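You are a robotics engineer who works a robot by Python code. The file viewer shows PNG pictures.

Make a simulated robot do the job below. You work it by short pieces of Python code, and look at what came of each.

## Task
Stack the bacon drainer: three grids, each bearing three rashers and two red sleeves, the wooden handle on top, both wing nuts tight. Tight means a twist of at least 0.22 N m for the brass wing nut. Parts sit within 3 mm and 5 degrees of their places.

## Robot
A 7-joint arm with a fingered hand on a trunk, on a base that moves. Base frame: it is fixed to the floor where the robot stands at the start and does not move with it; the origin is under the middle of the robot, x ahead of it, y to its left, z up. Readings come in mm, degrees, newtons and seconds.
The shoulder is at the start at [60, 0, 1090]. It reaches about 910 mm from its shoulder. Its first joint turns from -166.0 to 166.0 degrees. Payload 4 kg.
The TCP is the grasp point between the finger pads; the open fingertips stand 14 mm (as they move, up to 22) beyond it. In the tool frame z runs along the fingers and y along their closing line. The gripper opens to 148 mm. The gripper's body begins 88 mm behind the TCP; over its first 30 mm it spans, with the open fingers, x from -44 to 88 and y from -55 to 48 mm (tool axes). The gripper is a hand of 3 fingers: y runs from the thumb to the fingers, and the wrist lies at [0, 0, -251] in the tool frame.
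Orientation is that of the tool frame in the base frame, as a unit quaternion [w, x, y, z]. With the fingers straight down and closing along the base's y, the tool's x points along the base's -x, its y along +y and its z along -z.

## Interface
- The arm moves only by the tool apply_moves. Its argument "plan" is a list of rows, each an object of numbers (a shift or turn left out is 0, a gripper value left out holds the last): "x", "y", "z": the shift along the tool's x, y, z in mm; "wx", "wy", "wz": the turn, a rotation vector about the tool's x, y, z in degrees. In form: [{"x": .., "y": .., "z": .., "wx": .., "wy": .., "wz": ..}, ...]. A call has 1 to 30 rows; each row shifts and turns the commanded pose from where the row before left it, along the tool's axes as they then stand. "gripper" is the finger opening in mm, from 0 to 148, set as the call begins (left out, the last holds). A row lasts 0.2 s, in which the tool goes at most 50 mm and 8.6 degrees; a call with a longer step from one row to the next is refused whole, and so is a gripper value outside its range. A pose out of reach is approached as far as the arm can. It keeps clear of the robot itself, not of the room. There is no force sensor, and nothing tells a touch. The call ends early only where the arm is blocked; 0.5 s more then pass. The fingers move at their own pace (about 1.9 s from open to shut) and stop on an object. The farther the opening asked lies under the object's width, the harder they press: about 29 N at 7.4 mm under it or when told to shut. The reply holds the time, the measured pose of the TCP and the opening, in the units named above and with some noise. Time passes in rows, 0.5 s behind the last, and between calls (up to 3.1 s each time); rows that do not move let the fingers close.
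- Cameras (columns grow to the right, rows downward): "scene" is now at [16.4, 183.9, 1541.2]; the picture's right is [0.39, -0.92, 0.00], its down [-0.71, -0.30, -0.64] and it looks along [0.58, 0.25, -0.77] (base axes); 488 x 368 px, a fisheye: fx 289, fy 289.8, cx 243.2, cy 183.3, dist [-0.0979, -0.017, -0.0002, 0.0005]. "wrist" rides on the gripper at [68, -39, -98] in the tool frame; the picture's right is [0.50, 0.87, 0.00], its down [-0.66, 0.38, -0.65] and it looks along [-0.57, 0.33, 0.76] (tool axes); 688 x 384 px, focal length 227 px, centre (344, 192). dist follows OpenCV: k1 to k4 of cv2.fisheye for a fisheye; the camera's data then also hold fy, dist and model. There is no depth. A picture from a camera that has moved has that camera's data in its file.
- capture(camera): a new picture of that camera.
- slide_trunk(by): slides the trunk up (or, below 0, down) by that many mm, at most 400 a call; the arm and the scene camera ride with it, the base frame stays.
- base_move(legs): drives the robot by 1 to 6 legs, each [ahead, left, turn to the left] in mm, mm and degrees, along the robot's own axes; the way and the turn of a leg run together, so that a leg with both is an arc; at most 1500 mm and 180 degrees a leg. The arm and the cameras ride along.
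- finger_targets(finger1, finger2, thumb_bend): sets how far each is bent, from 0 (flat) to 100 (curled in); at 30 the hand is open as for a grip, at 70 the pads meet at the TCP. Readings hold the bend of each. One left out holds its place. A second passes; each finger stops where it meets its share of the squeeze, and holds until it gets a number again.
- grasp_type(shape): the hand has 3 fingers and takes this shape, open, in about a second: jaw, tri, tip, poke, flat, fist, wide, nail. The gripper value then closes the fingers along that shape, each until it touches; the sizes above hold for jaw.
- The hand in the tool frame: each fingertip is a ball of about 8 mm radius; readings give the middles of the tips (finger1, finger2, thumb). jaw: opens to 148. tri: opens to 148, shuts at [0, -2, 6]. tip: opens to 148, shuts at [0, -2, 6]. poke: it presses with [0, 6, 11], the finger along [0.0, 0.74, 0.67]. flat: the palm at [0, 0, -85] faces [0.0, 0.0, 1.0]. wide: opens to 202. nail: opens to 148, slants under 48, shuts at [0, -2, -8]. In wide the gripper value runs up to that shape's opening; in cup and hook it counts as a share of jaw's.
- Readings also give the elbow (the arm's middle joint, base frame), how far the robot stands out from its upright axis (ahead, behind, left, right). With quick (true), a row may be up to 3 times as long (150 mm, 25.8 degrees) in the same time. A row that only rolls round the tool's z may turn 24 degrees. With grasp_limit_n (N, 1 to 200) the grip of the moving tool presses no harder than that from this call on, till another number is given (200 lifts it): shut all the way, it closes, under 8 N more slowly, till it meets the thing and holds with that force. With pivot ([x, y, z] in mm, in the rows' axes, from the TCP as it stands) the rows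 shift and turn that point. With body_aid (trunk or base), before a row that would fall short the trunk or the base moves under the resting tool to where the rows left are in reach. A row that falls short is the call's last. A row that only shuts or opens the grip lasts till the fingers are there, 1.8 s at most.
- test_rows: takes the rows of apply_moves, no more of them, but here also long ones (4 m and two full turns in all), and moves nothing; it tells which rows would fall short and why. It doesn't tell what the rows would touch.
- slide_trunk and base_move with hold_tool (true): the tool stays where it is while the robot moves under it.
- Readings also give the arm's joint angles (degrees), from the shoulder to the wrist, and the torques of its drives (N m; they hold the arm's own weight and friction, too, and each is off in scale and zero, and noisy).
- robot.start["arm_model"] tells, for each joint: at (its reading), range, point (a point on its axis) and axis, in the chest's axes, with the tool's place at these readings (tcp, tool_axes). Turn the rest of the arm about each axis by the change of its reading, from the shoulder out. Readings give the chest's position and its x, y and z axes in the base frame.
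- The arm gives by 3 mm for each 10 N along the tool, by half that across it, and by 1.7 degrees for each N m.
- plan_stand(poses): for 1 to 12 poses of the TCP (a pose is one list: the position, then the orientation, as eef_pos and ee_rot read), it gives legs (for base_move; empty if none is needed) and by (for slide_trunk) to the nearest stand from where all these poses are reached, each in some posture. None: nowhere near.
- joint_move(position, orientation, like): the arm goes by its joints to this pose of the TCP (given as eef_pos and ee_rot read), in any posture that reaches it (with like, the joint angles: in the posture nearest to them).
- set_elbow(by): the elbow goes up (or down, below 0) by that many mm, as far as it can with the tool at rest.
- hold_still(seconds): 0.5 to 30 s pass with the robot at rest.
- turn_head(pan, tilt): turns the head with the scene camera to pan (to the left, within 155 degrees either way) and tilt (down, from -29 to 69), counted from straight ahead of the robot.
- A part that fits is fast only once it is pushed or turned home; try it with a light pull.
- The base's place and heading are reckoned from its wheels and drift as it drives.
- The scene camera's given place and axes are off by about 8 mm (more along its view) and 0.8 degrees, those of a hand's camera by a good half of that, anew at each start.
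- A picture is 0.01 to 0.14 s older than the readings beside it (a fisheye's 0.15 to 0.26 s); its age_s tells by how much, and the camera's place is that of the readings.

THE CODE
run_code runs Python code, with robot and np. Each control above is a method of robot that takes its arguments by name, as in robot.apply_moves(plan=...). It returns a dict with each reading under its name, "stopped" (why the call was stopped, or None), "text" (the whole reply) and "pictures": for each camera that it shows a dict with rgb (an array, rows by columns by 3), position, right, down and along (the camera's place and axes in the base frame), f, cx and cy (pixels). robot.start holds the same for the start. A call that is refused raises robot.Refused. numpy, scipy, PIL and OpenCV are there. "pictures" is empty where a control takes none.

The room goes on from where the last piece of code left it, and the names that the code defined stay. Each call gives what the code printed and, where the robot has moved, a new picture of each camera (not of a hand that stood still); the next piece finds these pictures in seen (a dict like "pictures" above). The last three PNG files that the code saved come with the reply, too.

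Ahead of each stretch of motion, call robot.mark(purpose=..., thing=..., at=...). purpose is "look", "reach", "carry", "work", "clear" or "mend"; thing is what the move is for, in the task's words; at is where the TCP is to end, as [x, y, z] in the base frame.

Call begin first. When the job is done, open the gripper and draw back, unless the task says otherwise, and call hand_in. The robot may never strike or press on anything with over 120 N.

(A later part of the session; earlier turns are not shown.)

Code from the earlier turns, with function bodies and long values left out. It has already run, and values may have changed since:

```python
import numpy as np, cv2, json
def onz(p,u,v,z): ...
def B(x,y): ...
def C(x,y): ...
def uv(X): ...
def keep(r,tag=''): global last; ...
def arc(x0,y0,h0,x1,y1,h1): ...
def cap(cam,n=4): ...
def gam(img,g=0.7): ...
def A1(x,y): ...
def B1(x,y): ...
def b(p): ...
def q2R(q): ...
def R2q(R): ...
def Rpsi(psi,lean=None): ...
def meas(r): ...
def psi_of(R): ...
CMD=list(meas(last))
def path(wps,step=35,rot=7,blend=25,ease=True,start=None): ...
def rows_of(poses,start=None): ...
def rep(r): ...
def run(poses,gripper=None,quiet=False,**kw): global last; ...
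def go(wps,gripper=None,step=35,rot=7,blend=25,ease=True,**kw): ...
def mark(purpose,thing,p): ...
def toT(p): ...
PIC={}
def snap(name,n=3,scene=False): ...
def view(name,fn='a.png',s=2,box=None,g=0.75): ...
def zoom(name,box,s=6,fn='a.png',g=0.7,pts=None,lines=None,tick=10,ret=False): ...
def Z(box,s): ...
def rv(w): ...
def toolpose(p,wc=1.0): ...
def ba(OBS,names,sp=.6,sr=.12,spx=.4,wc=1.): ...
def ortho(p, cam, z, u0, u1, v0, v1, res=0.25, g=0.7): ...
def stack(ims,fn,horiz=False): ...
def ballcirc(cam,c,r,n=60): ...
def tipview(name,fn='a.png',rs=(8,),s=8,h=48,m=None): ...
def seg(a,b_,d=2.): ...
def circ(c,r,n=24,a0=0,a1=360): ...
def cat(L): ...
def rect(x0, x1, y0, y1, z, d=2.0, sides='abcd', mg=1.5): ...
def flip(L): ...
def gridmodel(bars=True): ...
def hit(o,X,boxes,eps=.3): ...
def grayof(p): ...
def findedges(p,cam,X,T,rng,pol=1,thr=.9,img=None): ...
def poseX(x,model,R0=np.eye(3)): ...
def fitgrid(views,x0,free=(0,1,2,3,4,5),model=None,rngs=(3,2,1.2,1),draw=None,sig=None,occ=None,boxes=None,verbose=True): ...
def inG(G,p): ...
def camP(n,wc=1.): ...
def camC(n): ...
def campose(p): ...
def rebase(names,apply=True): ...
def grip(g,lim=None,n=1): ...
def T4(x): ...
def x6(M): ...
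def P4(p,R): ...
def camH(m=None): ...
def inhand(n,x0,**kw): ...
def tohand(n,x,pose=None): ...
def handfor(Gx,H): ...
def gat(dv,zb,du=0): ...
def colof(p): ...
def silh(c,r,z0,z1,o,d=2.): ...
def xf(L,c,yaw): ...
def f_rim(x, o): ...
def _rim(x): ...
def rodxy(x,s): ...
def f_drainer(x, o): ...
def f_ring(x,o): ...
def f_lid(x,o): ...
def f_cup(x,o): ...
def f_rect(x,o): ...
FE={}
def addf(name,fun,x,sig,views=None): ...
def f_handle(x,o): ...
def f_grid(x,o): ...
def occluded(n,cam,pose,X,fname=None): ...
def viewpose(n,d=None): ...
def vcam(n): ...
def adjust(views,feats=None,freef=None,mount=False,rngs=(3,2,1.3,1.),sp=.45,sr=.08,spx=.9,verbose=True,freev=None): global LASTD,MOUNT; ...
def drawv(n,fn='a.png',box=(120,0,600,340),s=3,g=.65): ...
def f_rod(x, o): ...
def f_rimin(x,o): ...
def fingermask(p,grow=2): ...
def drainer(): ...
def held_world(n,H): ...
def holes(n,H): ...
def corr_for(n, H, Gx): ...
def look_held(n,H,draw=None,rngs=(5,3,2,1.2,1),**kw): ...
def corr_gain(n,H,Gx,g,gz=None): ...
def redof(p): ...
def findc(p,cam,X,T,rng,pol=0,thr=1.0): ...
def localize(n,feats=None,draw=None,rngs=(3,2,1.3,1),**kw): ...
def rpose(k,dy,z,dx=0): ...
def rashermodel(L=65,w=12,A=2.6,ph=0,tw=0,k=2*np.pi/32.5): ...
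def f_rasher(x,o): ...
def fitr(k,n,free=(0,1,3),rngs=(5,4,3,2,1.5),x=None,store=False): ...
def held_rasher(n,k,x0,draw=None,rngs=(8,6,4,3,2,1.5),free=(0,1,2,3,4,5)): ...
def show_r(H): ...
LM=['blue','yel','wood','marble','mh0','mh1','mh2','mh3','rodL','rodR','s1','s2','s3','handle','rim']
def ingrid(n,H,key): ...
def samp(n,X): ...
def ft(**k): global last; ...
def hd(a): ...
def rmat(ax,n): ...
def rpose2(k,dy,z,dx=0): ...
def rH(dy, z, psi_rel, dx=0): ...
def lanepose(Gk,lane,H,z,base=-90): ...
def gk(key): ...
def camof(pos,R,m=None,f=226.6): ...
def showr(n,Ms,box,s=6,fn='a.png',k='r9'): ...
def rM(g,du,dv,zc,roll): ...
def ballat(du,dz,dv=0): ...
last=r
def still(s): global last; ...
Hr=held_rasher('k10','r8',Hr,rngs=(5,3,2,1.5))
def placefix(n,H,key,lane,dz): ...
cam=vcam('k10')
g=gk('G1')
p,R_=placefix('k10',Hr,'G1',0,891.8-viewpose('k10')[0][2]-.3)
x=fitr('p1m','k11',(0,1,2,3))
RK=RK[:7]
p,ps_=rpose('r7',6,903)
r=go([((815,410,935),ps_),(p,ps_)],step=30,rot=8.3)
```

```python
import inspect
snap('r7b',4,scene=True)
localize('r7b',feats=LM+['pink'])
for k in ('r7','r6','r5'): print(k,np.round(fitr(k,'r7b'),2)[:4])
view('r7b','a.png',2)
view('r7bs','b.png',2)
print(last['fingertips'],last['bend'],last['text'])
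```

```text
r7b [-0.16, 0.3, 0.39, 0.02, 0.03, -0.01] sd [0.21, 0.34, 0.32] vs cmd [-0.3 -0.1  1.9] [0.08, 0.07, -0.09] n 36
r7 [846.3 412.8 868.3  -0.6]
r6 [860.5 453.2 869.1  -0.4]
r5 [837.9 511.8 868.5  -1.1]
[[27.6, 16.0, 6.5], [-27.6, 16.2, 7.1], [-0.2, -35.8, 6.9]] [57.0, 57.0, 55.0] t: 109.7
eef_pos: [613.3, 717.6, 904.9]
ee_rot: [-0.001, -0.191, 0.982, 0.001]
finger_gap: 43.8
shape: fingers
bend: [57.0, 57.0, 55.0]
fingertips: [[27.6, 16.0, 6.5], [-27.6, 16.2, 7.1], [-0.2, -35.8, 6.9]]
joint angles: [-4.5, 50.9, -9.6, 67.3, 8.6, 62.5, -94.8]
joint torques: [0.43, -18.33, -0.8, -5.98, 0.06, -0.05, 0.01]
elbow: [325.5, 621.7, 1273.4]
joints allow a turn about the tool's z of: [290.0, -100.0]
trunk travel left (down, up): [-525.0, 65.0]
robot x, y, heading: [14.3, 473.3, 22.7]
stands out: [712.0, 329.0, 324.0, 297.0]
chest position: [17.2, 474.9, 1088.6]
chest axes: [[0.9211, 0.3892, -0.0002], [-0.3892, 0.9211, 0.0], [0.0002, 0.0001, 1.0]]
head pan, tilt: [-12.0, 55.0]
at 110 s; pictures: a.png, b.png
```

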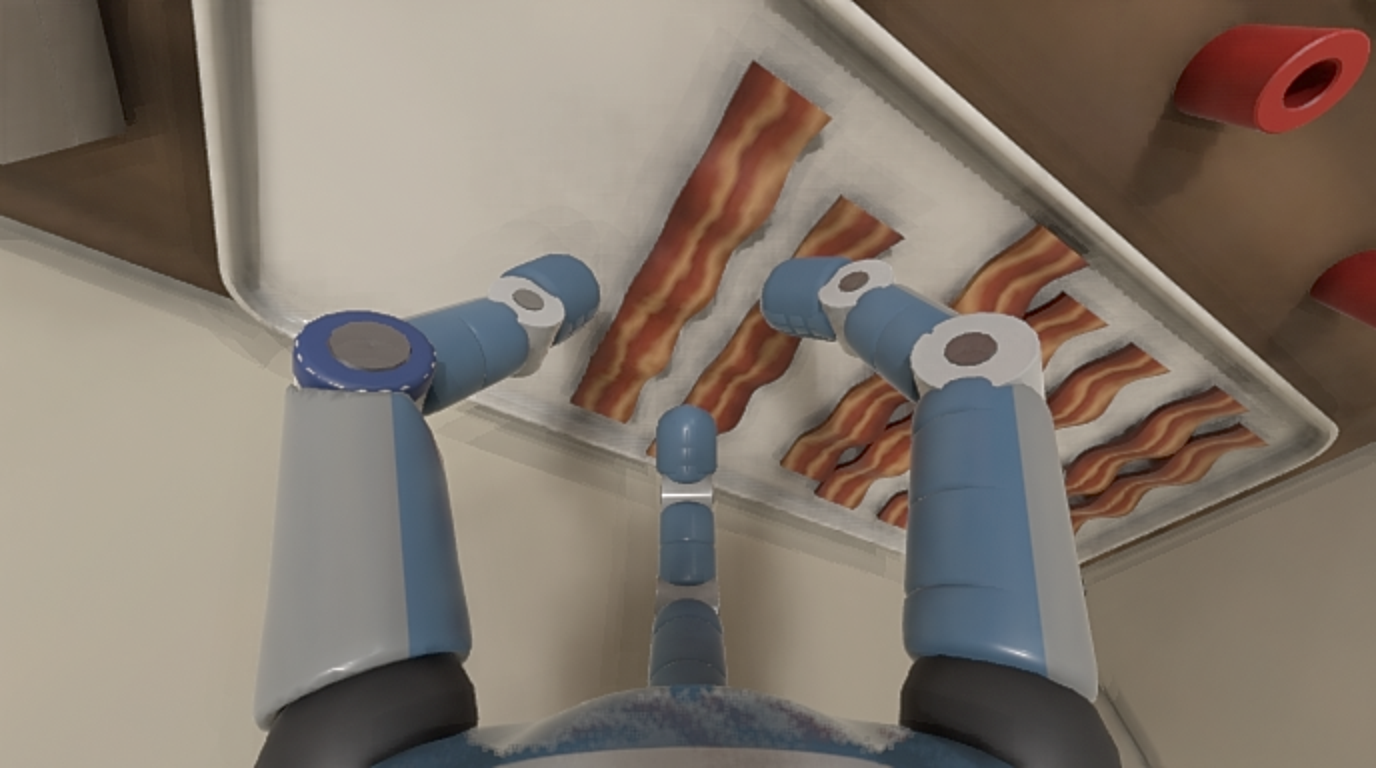

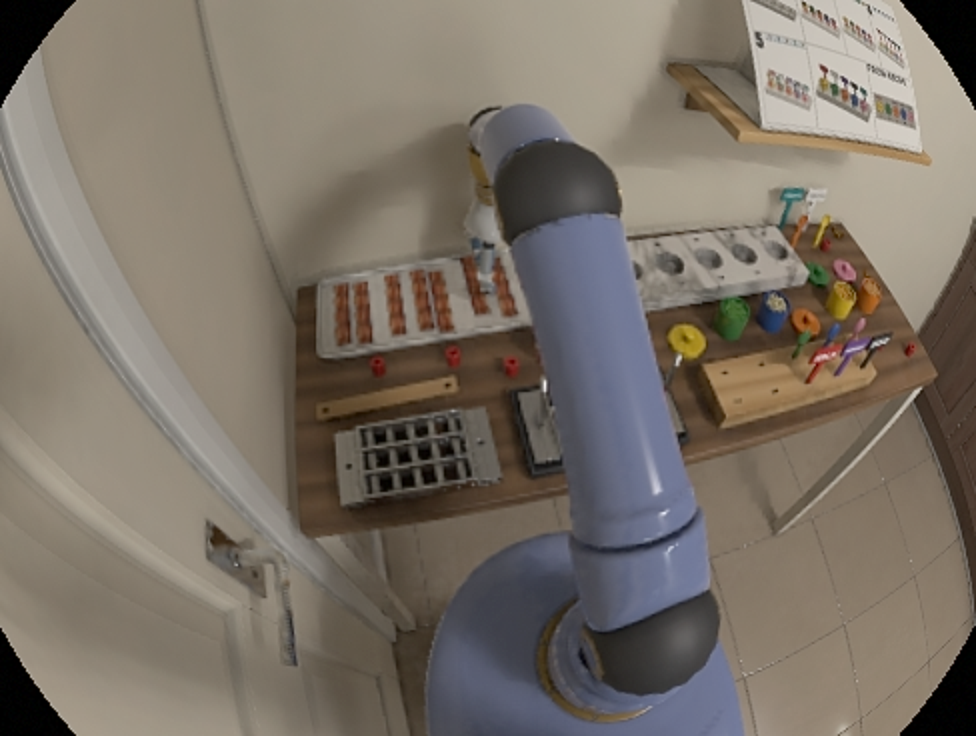

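```python
FE['r7']['x'][:2]=[846.35,412.7]
p0,ps=rpose('r7',4,885); p1,_=rpose('r7',1.3,881.5); p2,_=rpose('r7',-1,877.6)
mark('reach','rasher',p2)
run([(p0+[0,0,8],Rpsi(ps)),(p0,Rpsi(ps)),(p1,Rpsi(ps)),(p2,Rpsi(ps))],grasp_limit_n=3)
print(last['joint_torques'] if 'joint_torques' in last else last.keys())
snap('r7c',3); view('r7c','a.png',3,(200,10,500,290))
localize('r7c',feats=LM+['pink'])
for k in ('r7','r6'): print(k,np.round(fitr(k,'r7c',rngs=(8,6,4,3,2,1.5)),2)[:4])
print(last['fingertips'])
```

```text
t 110.9 stop None pos [846.6 412.2 878.6] err [0.3 0.5 1. ] psi 89.3 rerr [0.25, 0.06, -0.12] gap 43.8 q [-3.6, 53.0, -9.0, 68.1, 8.6, 59.5, -95.9]
dict_keys(['stopped', 'text', 't', 'eef_pos', 'ee_rot', 'finger_gap', 'shape', 'bend', 'fingertips', 'joint angles', 'joint torques', 'elbow', "joints allow a turn about the tool's z of", 'trunk travel left (down, up)', 'robot x, y, heading', 'stands out', 'chest position', 'chest axes', 'head pan, tilt', 'pictures'])
r7c [0.0, 0.0, 0.0, 0.0, 0.0, 0.0] sd [0.45, 0.45, 0.45] vs cmd [0.2 0.1 1.3] [0.12, 0.03, -0.09] n 0
r7 [847.  408.2 868.3  -0.9]
r6 [861.1 453.5 869.1  -0.1]
[[27.6, 16.0, 6.5], [-27.6, 16.2, 7.1], [-0.2, -35.8, 6.9]]
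at 111 s; pictures: scene, wrist, a.png
```

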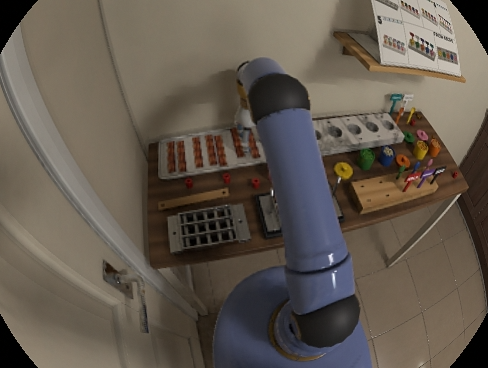

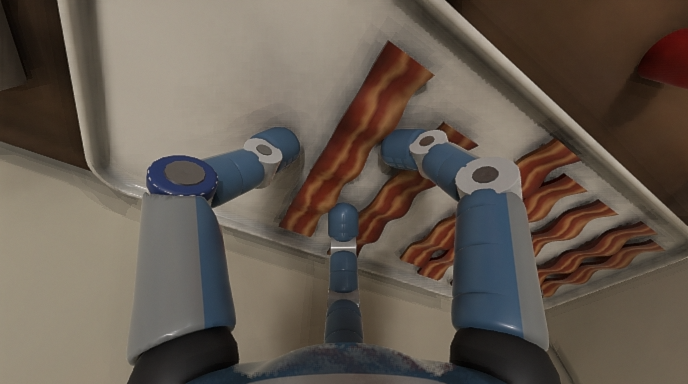

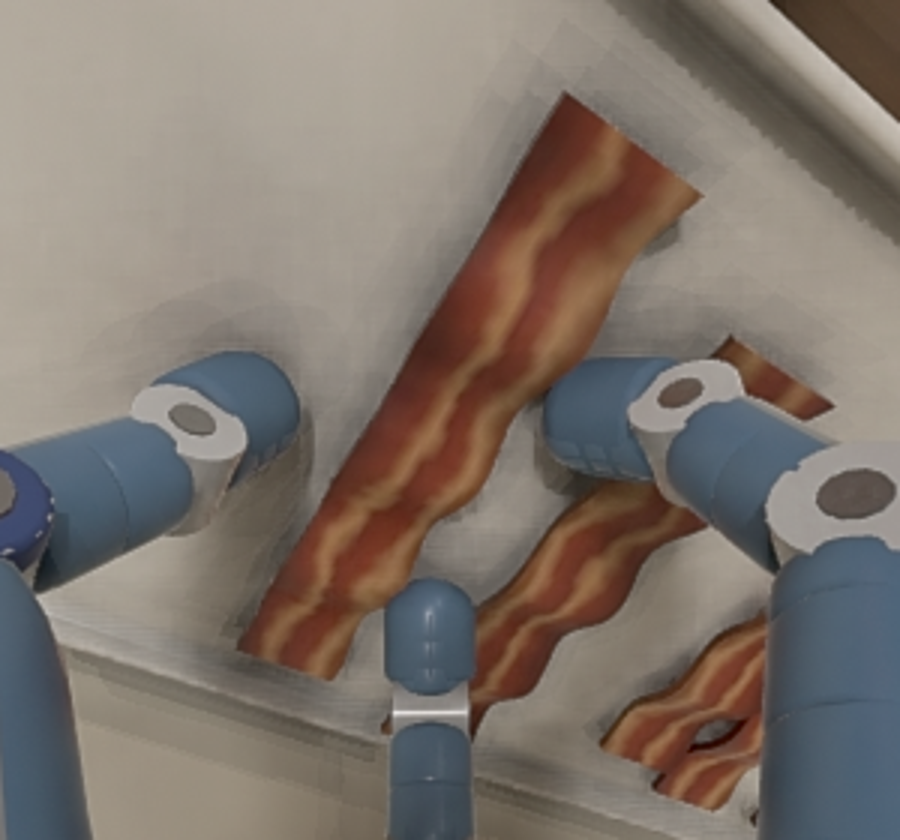

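```python
print(last['joint torques'])
FE['r7']['x'][:2]=[847,408.2]; FE['r6']['x'][:2]=[860.8,453.3]
ft(thumb_bend=73)
print(last['joint torques'])
snap('r7d',3); view('r7d','a.png',3,(200,10,500,290))
H=held_rasher('r7d','r7',rH(-4,-10,0)); show_r(H)
```

```text
[0.32, -18.45, -0.95, -5.64, -0.05, -0.02, 0.02]
t 112.2 stop None pos [846.6 412.2 878.6] err [0.2 0.5 1. ] psi 89.3 rerr [0.25, 0.06, -0.12] gap 38.8 q [-3.6, 53.0, -9.1, 68.2, 8.5, 59.5, -95.9]
tips [[26.9, 16.1, 6.4], [-27.6, 16.2, 7.1], [-0.2, -30.2, 5.6]] [57.0, 57.0, 58.0]
[0.38, -18.12, -0.88, -5.83, 0.01, 0.02, 0.02]
rasher in hand [-3.22, -0.71, -12.45, 0.79, -3.83, -90.6] n 89 med 0.24
yaw -90.7 pitch 1.9 roll 2.9
at 112 s; pictures: scene, wrist, a.png
```

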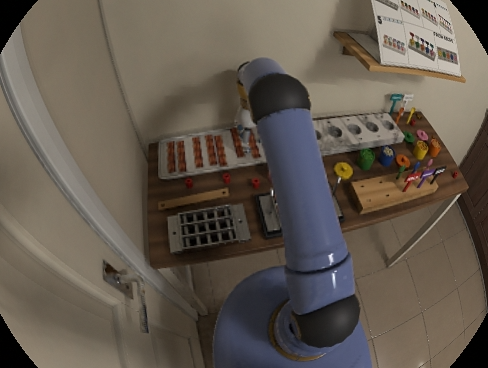

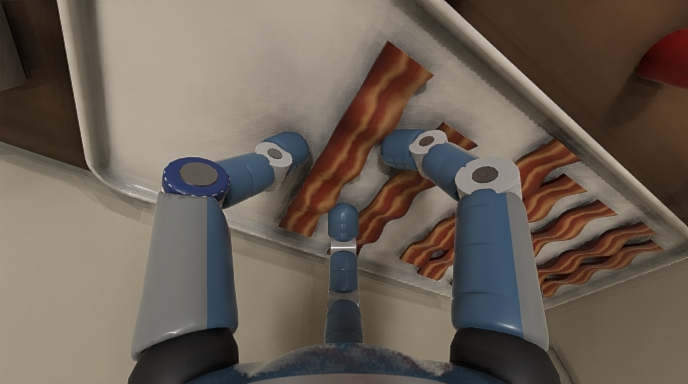

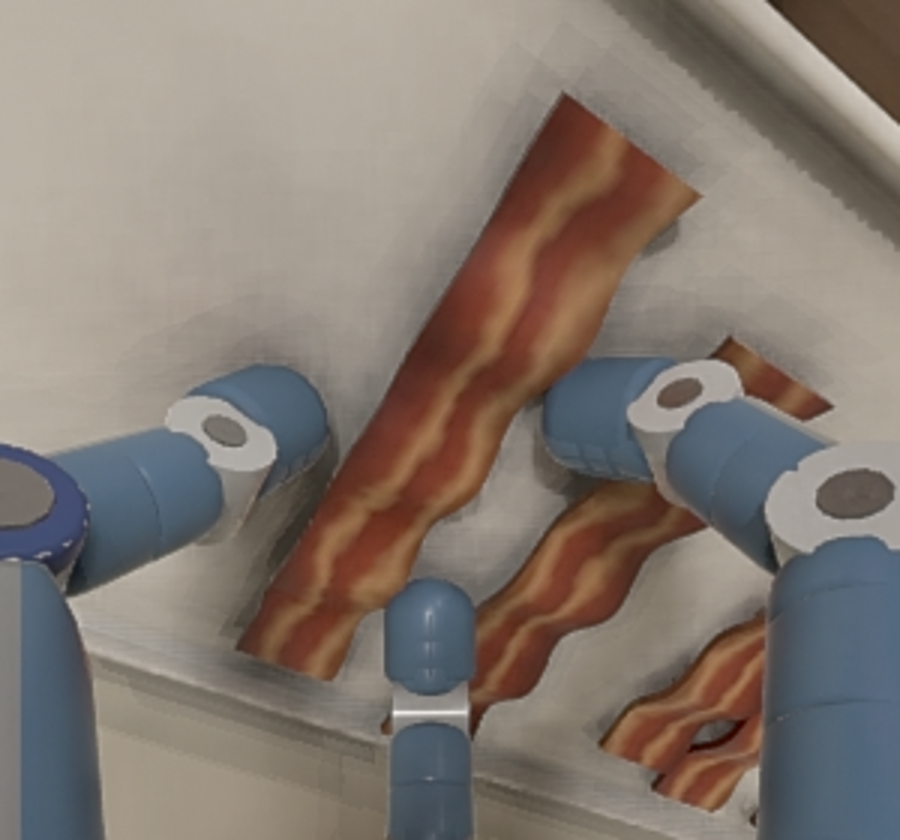

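```python
r=robot.capture(camera='wrist'); print(r['text'])
snap('r7d',3); view('r7d','a.png',3,(200,10,500,290))
```

```text
taken
at 112 s; pictures: a.png
```

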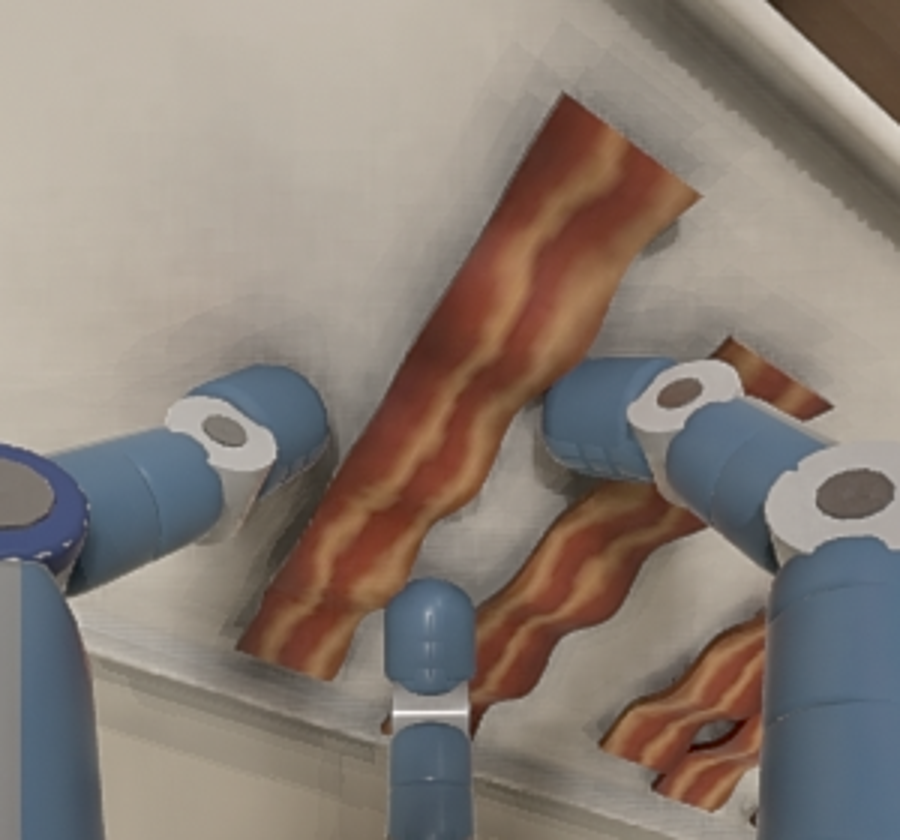

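```python
tipview('r7d','a.png',s=6,h=40)
a=zoom('r7c',(240,100,360,240),7,ret=True); c=zoom('r7d',(240,100,360,240),7,ret=True); stack([a,c],'b.png',True)
```

```text
at 112 s; pictures: a.png, b.png
```

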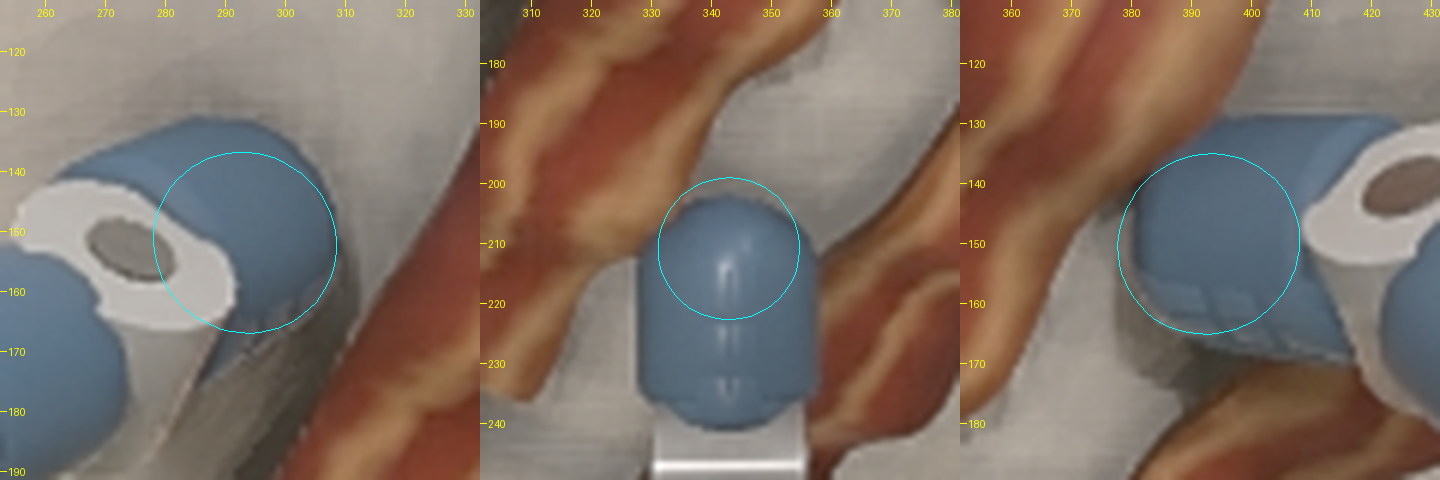

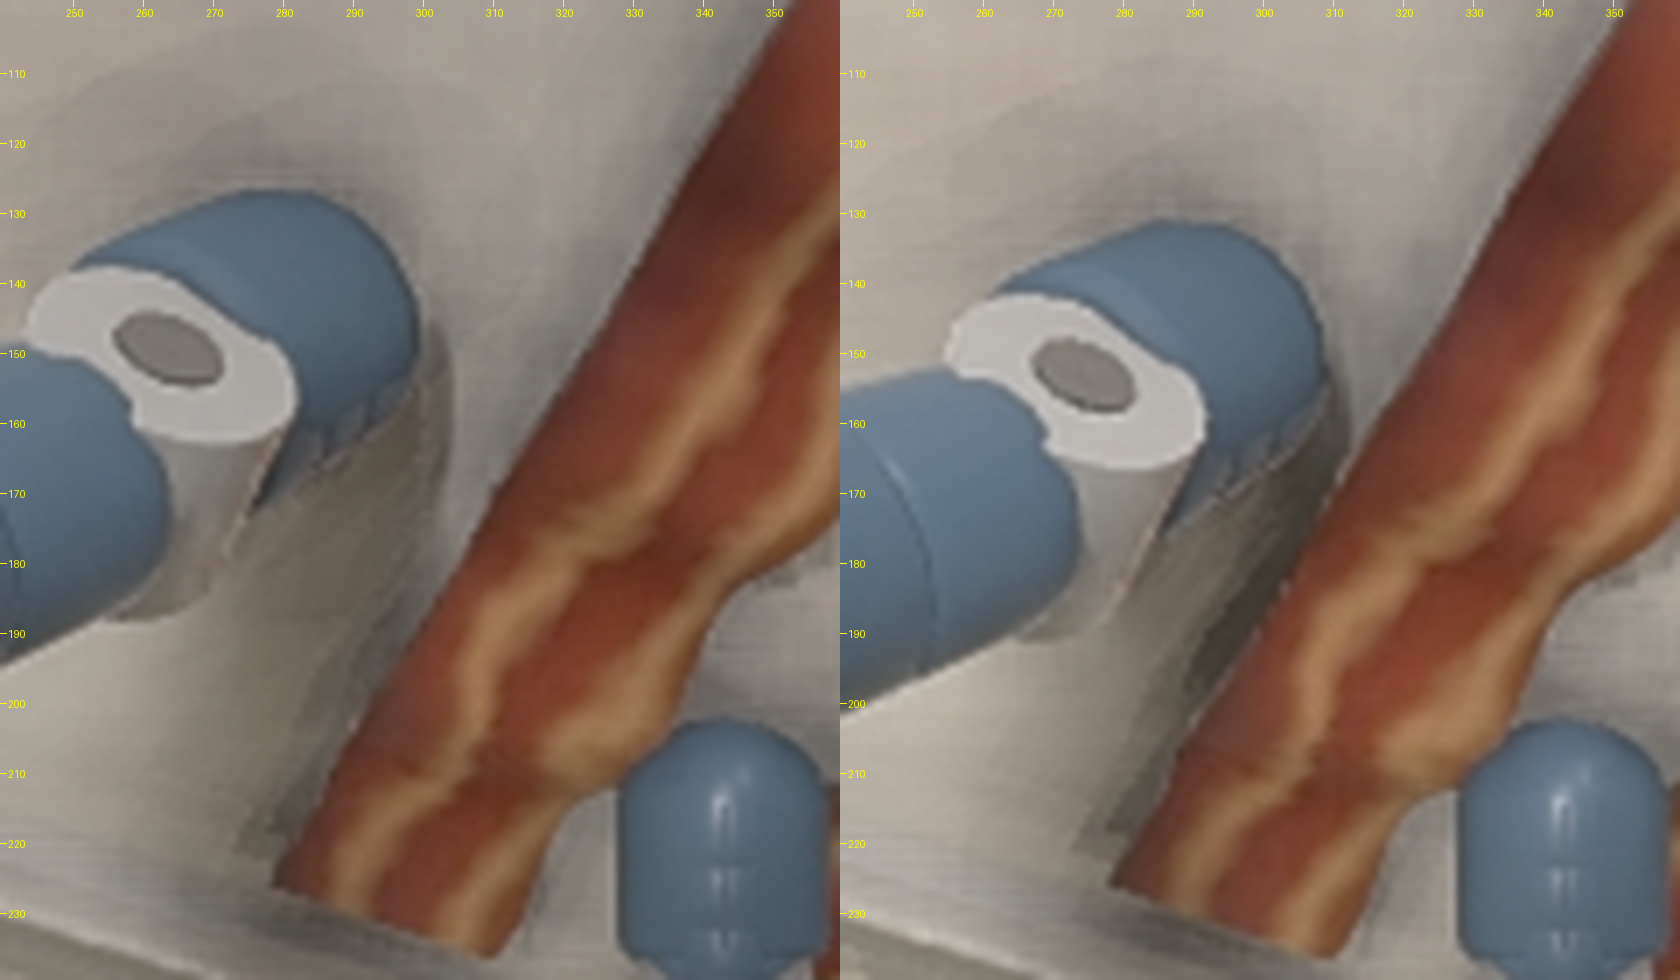

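```python
still(0.6); print(last['bend'],last['joint torques'])
```

```text
t 112.8 [[26.9, 16.1, 6.4], [-27.6, 16.2, 7.1], [-0.6, -25.6, 6.6]]
[57.0, 57.0, 60.0] [0.39, -18.12, -0.79, -5.94, 0.03, 0.02, 0.02]
at 113 s; pictures: scene, wrist
```

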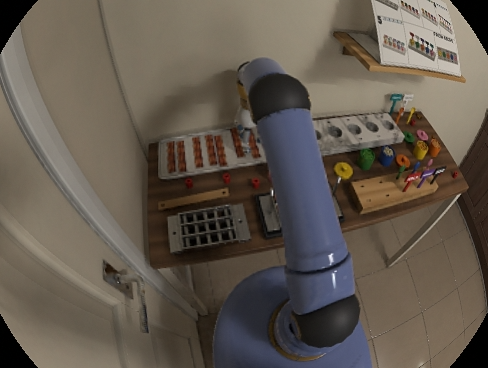

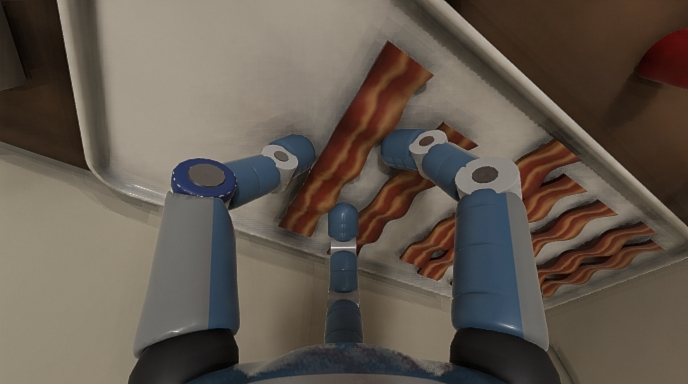

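```python
still(0.9); print(last['bend'],last['joint torques'])
snap('r7d',3); view('r7d','a.png',3,(200,10,500,290))
H=held_rasher('r7d','r7',rH(-4,-10,0)); show_r(H)
```

```text
t 113.7 [[26.4, 16.8, 6.9], [-27.6, 16.2, 7.1], [0.2, -23.1, 6.2]]
[57.0, 57.0, 63.0] [-0.19, -18.19, -0.75, -5.71, 0.09, 0.02, 0.05]
rasher in hand [-2.13, -0.71, -12.14, 0.92, -2.95, -90.35] n 80 med 0.26
yaw -90.4 pitch 1.3 roll 2.5
at 114 s; pictures: scene, wrist, a.png
```

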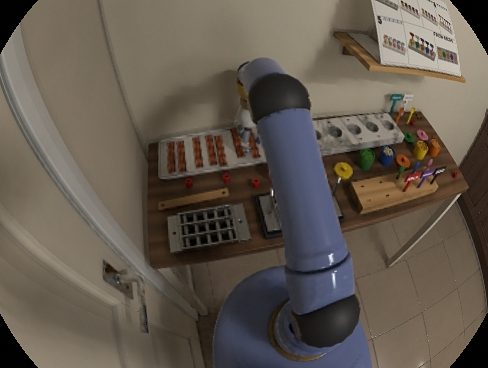

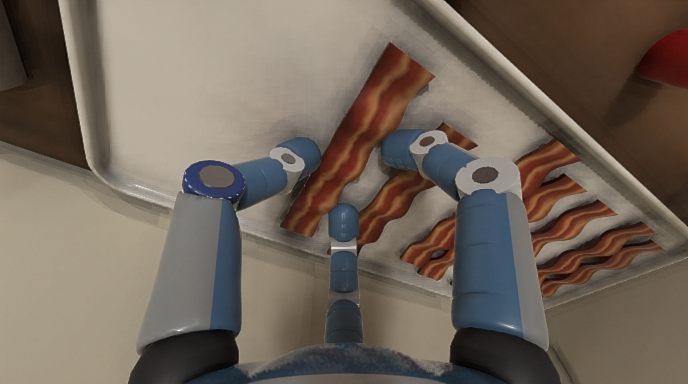

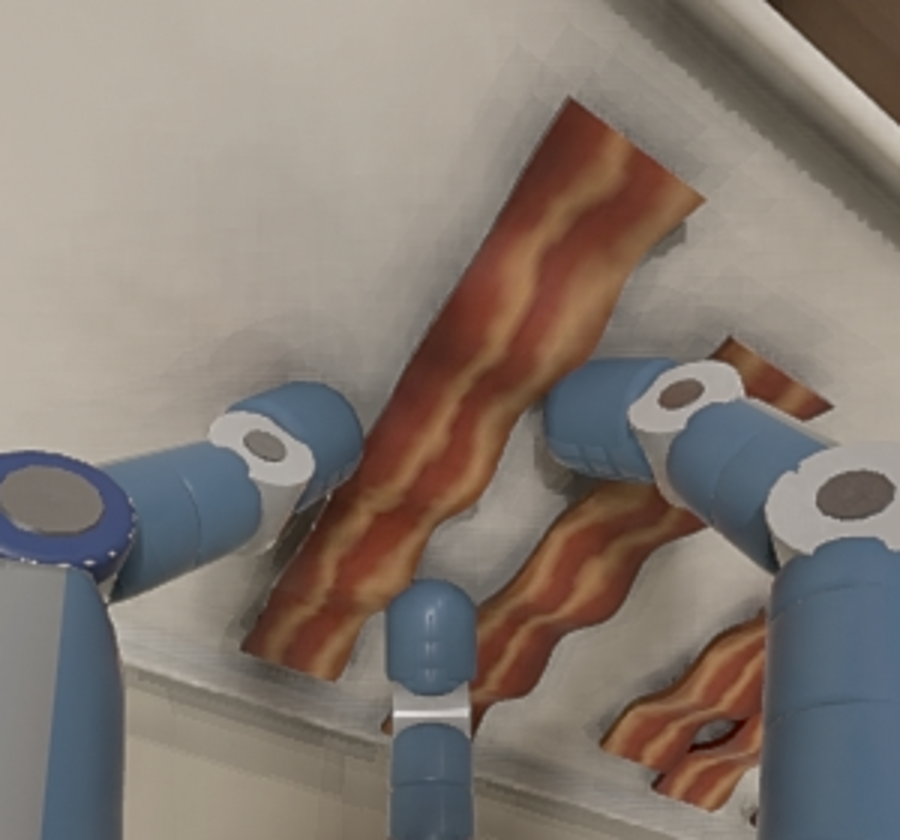

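```python
tp,tps=lanepose(gk('G1'),-34,H,908); print(tp,tps)
mark('carry','rasher',tp)
c=CMD[0].copy()
run([(c+[0,0,dz],CMD[1]) for dz in (5,13,21,30)])
print(last['fingertips'],last['bend'])
snap('r7e',3); view('r7e','a.png',3,(200,10,500,290))
H=held_rasher('r7e','r7',H); show_r(H)
```

```text
[546.6 339.4 908. ] -1.070159272814152
t 114.9 stop None pos [846.9 412.2 907.7] err [0.5 0.5 0.1] psi 89.3 rerr [0.22, -0.05, -0.12] gap 33.7 q [-3.6, 50.7, -9.1, 67.2, 8.0, 62.6, -95.5]
[[26.4, 16.8, 6.9], [-28.6, 15.8, 5.9], [0.2, -23.1, 6.2]] [57.0, 56.0, 63.0]
rasher in hand [-1.36, -0.78, -14.49, 0.95, -2.5, -90.27] n 79 med 0.26
yaw -90.3 pitch 1.0 roll 2.2
at 115 s; pictures: scene, wrist, a.png
```

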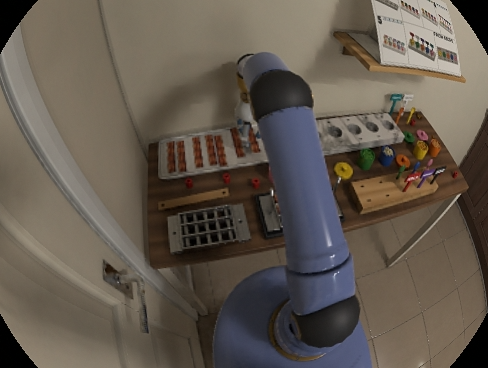

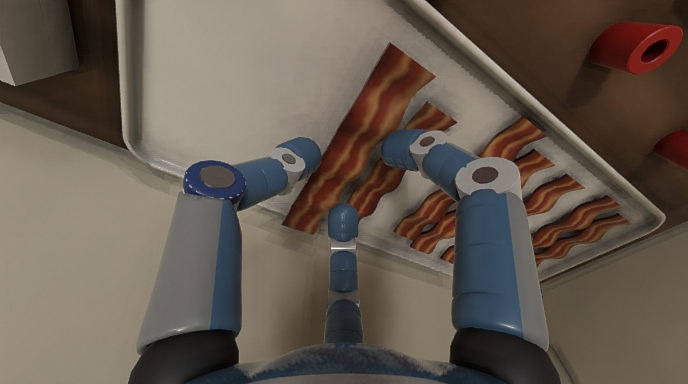

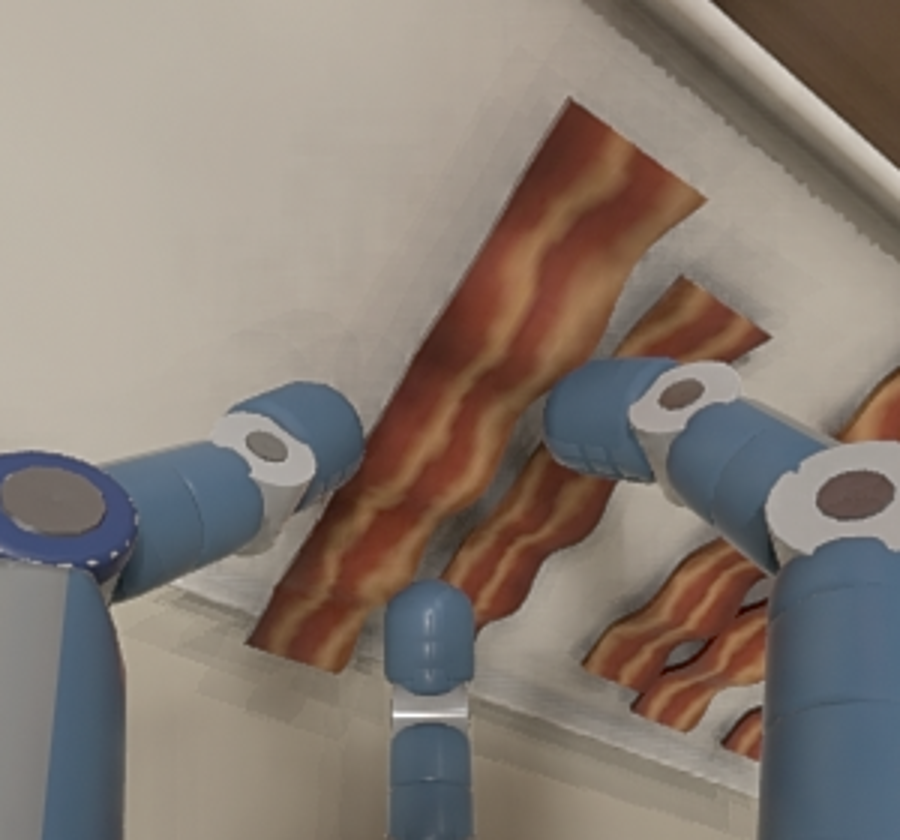

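```python
tp,tps=lanepose(gk('G1'),-34,H,917)
go([((800,392,946),66),((655,341,946),4),((tp[0]+18,tp[1],936),tps),(tp,tps)],step=42,rot=8.2,grasp_limit_n=2.2)
print(last['fingertips'],last['bend'])
snap('r7f',3); view('r7f','a.png',3,(160,0,560,300))
H=held_rasher('r7f','r7',H); show_r(H)
```

```text
t 118.3 stop None pos [545.4 339.9 918.6] err [-0.4  0.5  1.6] psi -0.9 rerr [-0.16, 0.03, 0.23] gap 32.4 q [-17.2, 10.7, -36.4, 137.2, 11.1, 34.7, -27.1]
[[27.5, 15.3, 6.1], [-27.8, 16.3, 6.4], [-0.3, -21.3, 5.8]] [57.0, 57.0, 63.0]
rasher in hand [-1.36, -0.78, -14.49, 0.95, -2.5, -90.27] n 0 med 0.00
yaw -90.3 pitch 1.0 roll 2.2
at 118 s; pictures: scene, wrist, a.png
```

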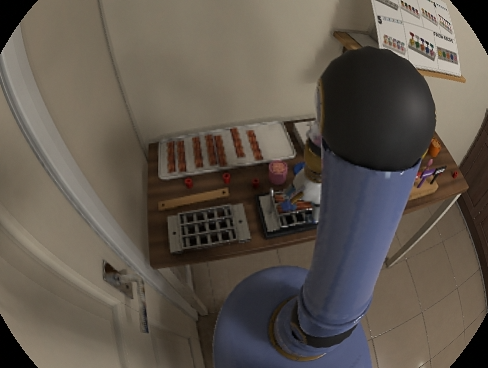

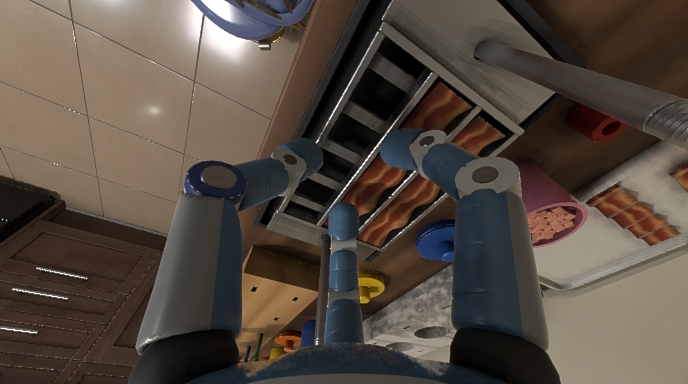

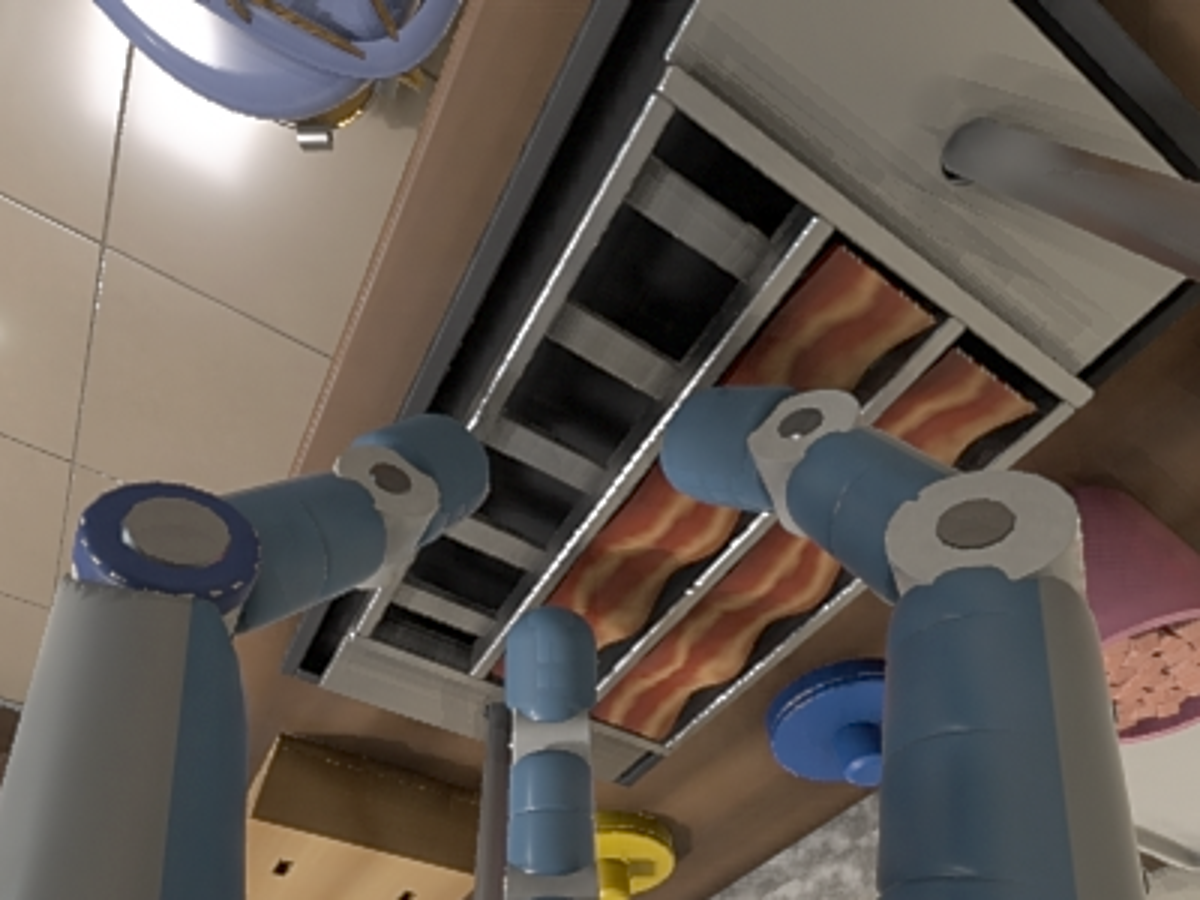

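```python
snap('r7f',4,scene=True)
a=zoom('r7fs',(150,100,330,250),7,ret=True); a.save('a.png')
zoom('r7f',(540,130,688,290),7,'b.png')
```

```text
at 118 s; pictures: a.png, b.png
```

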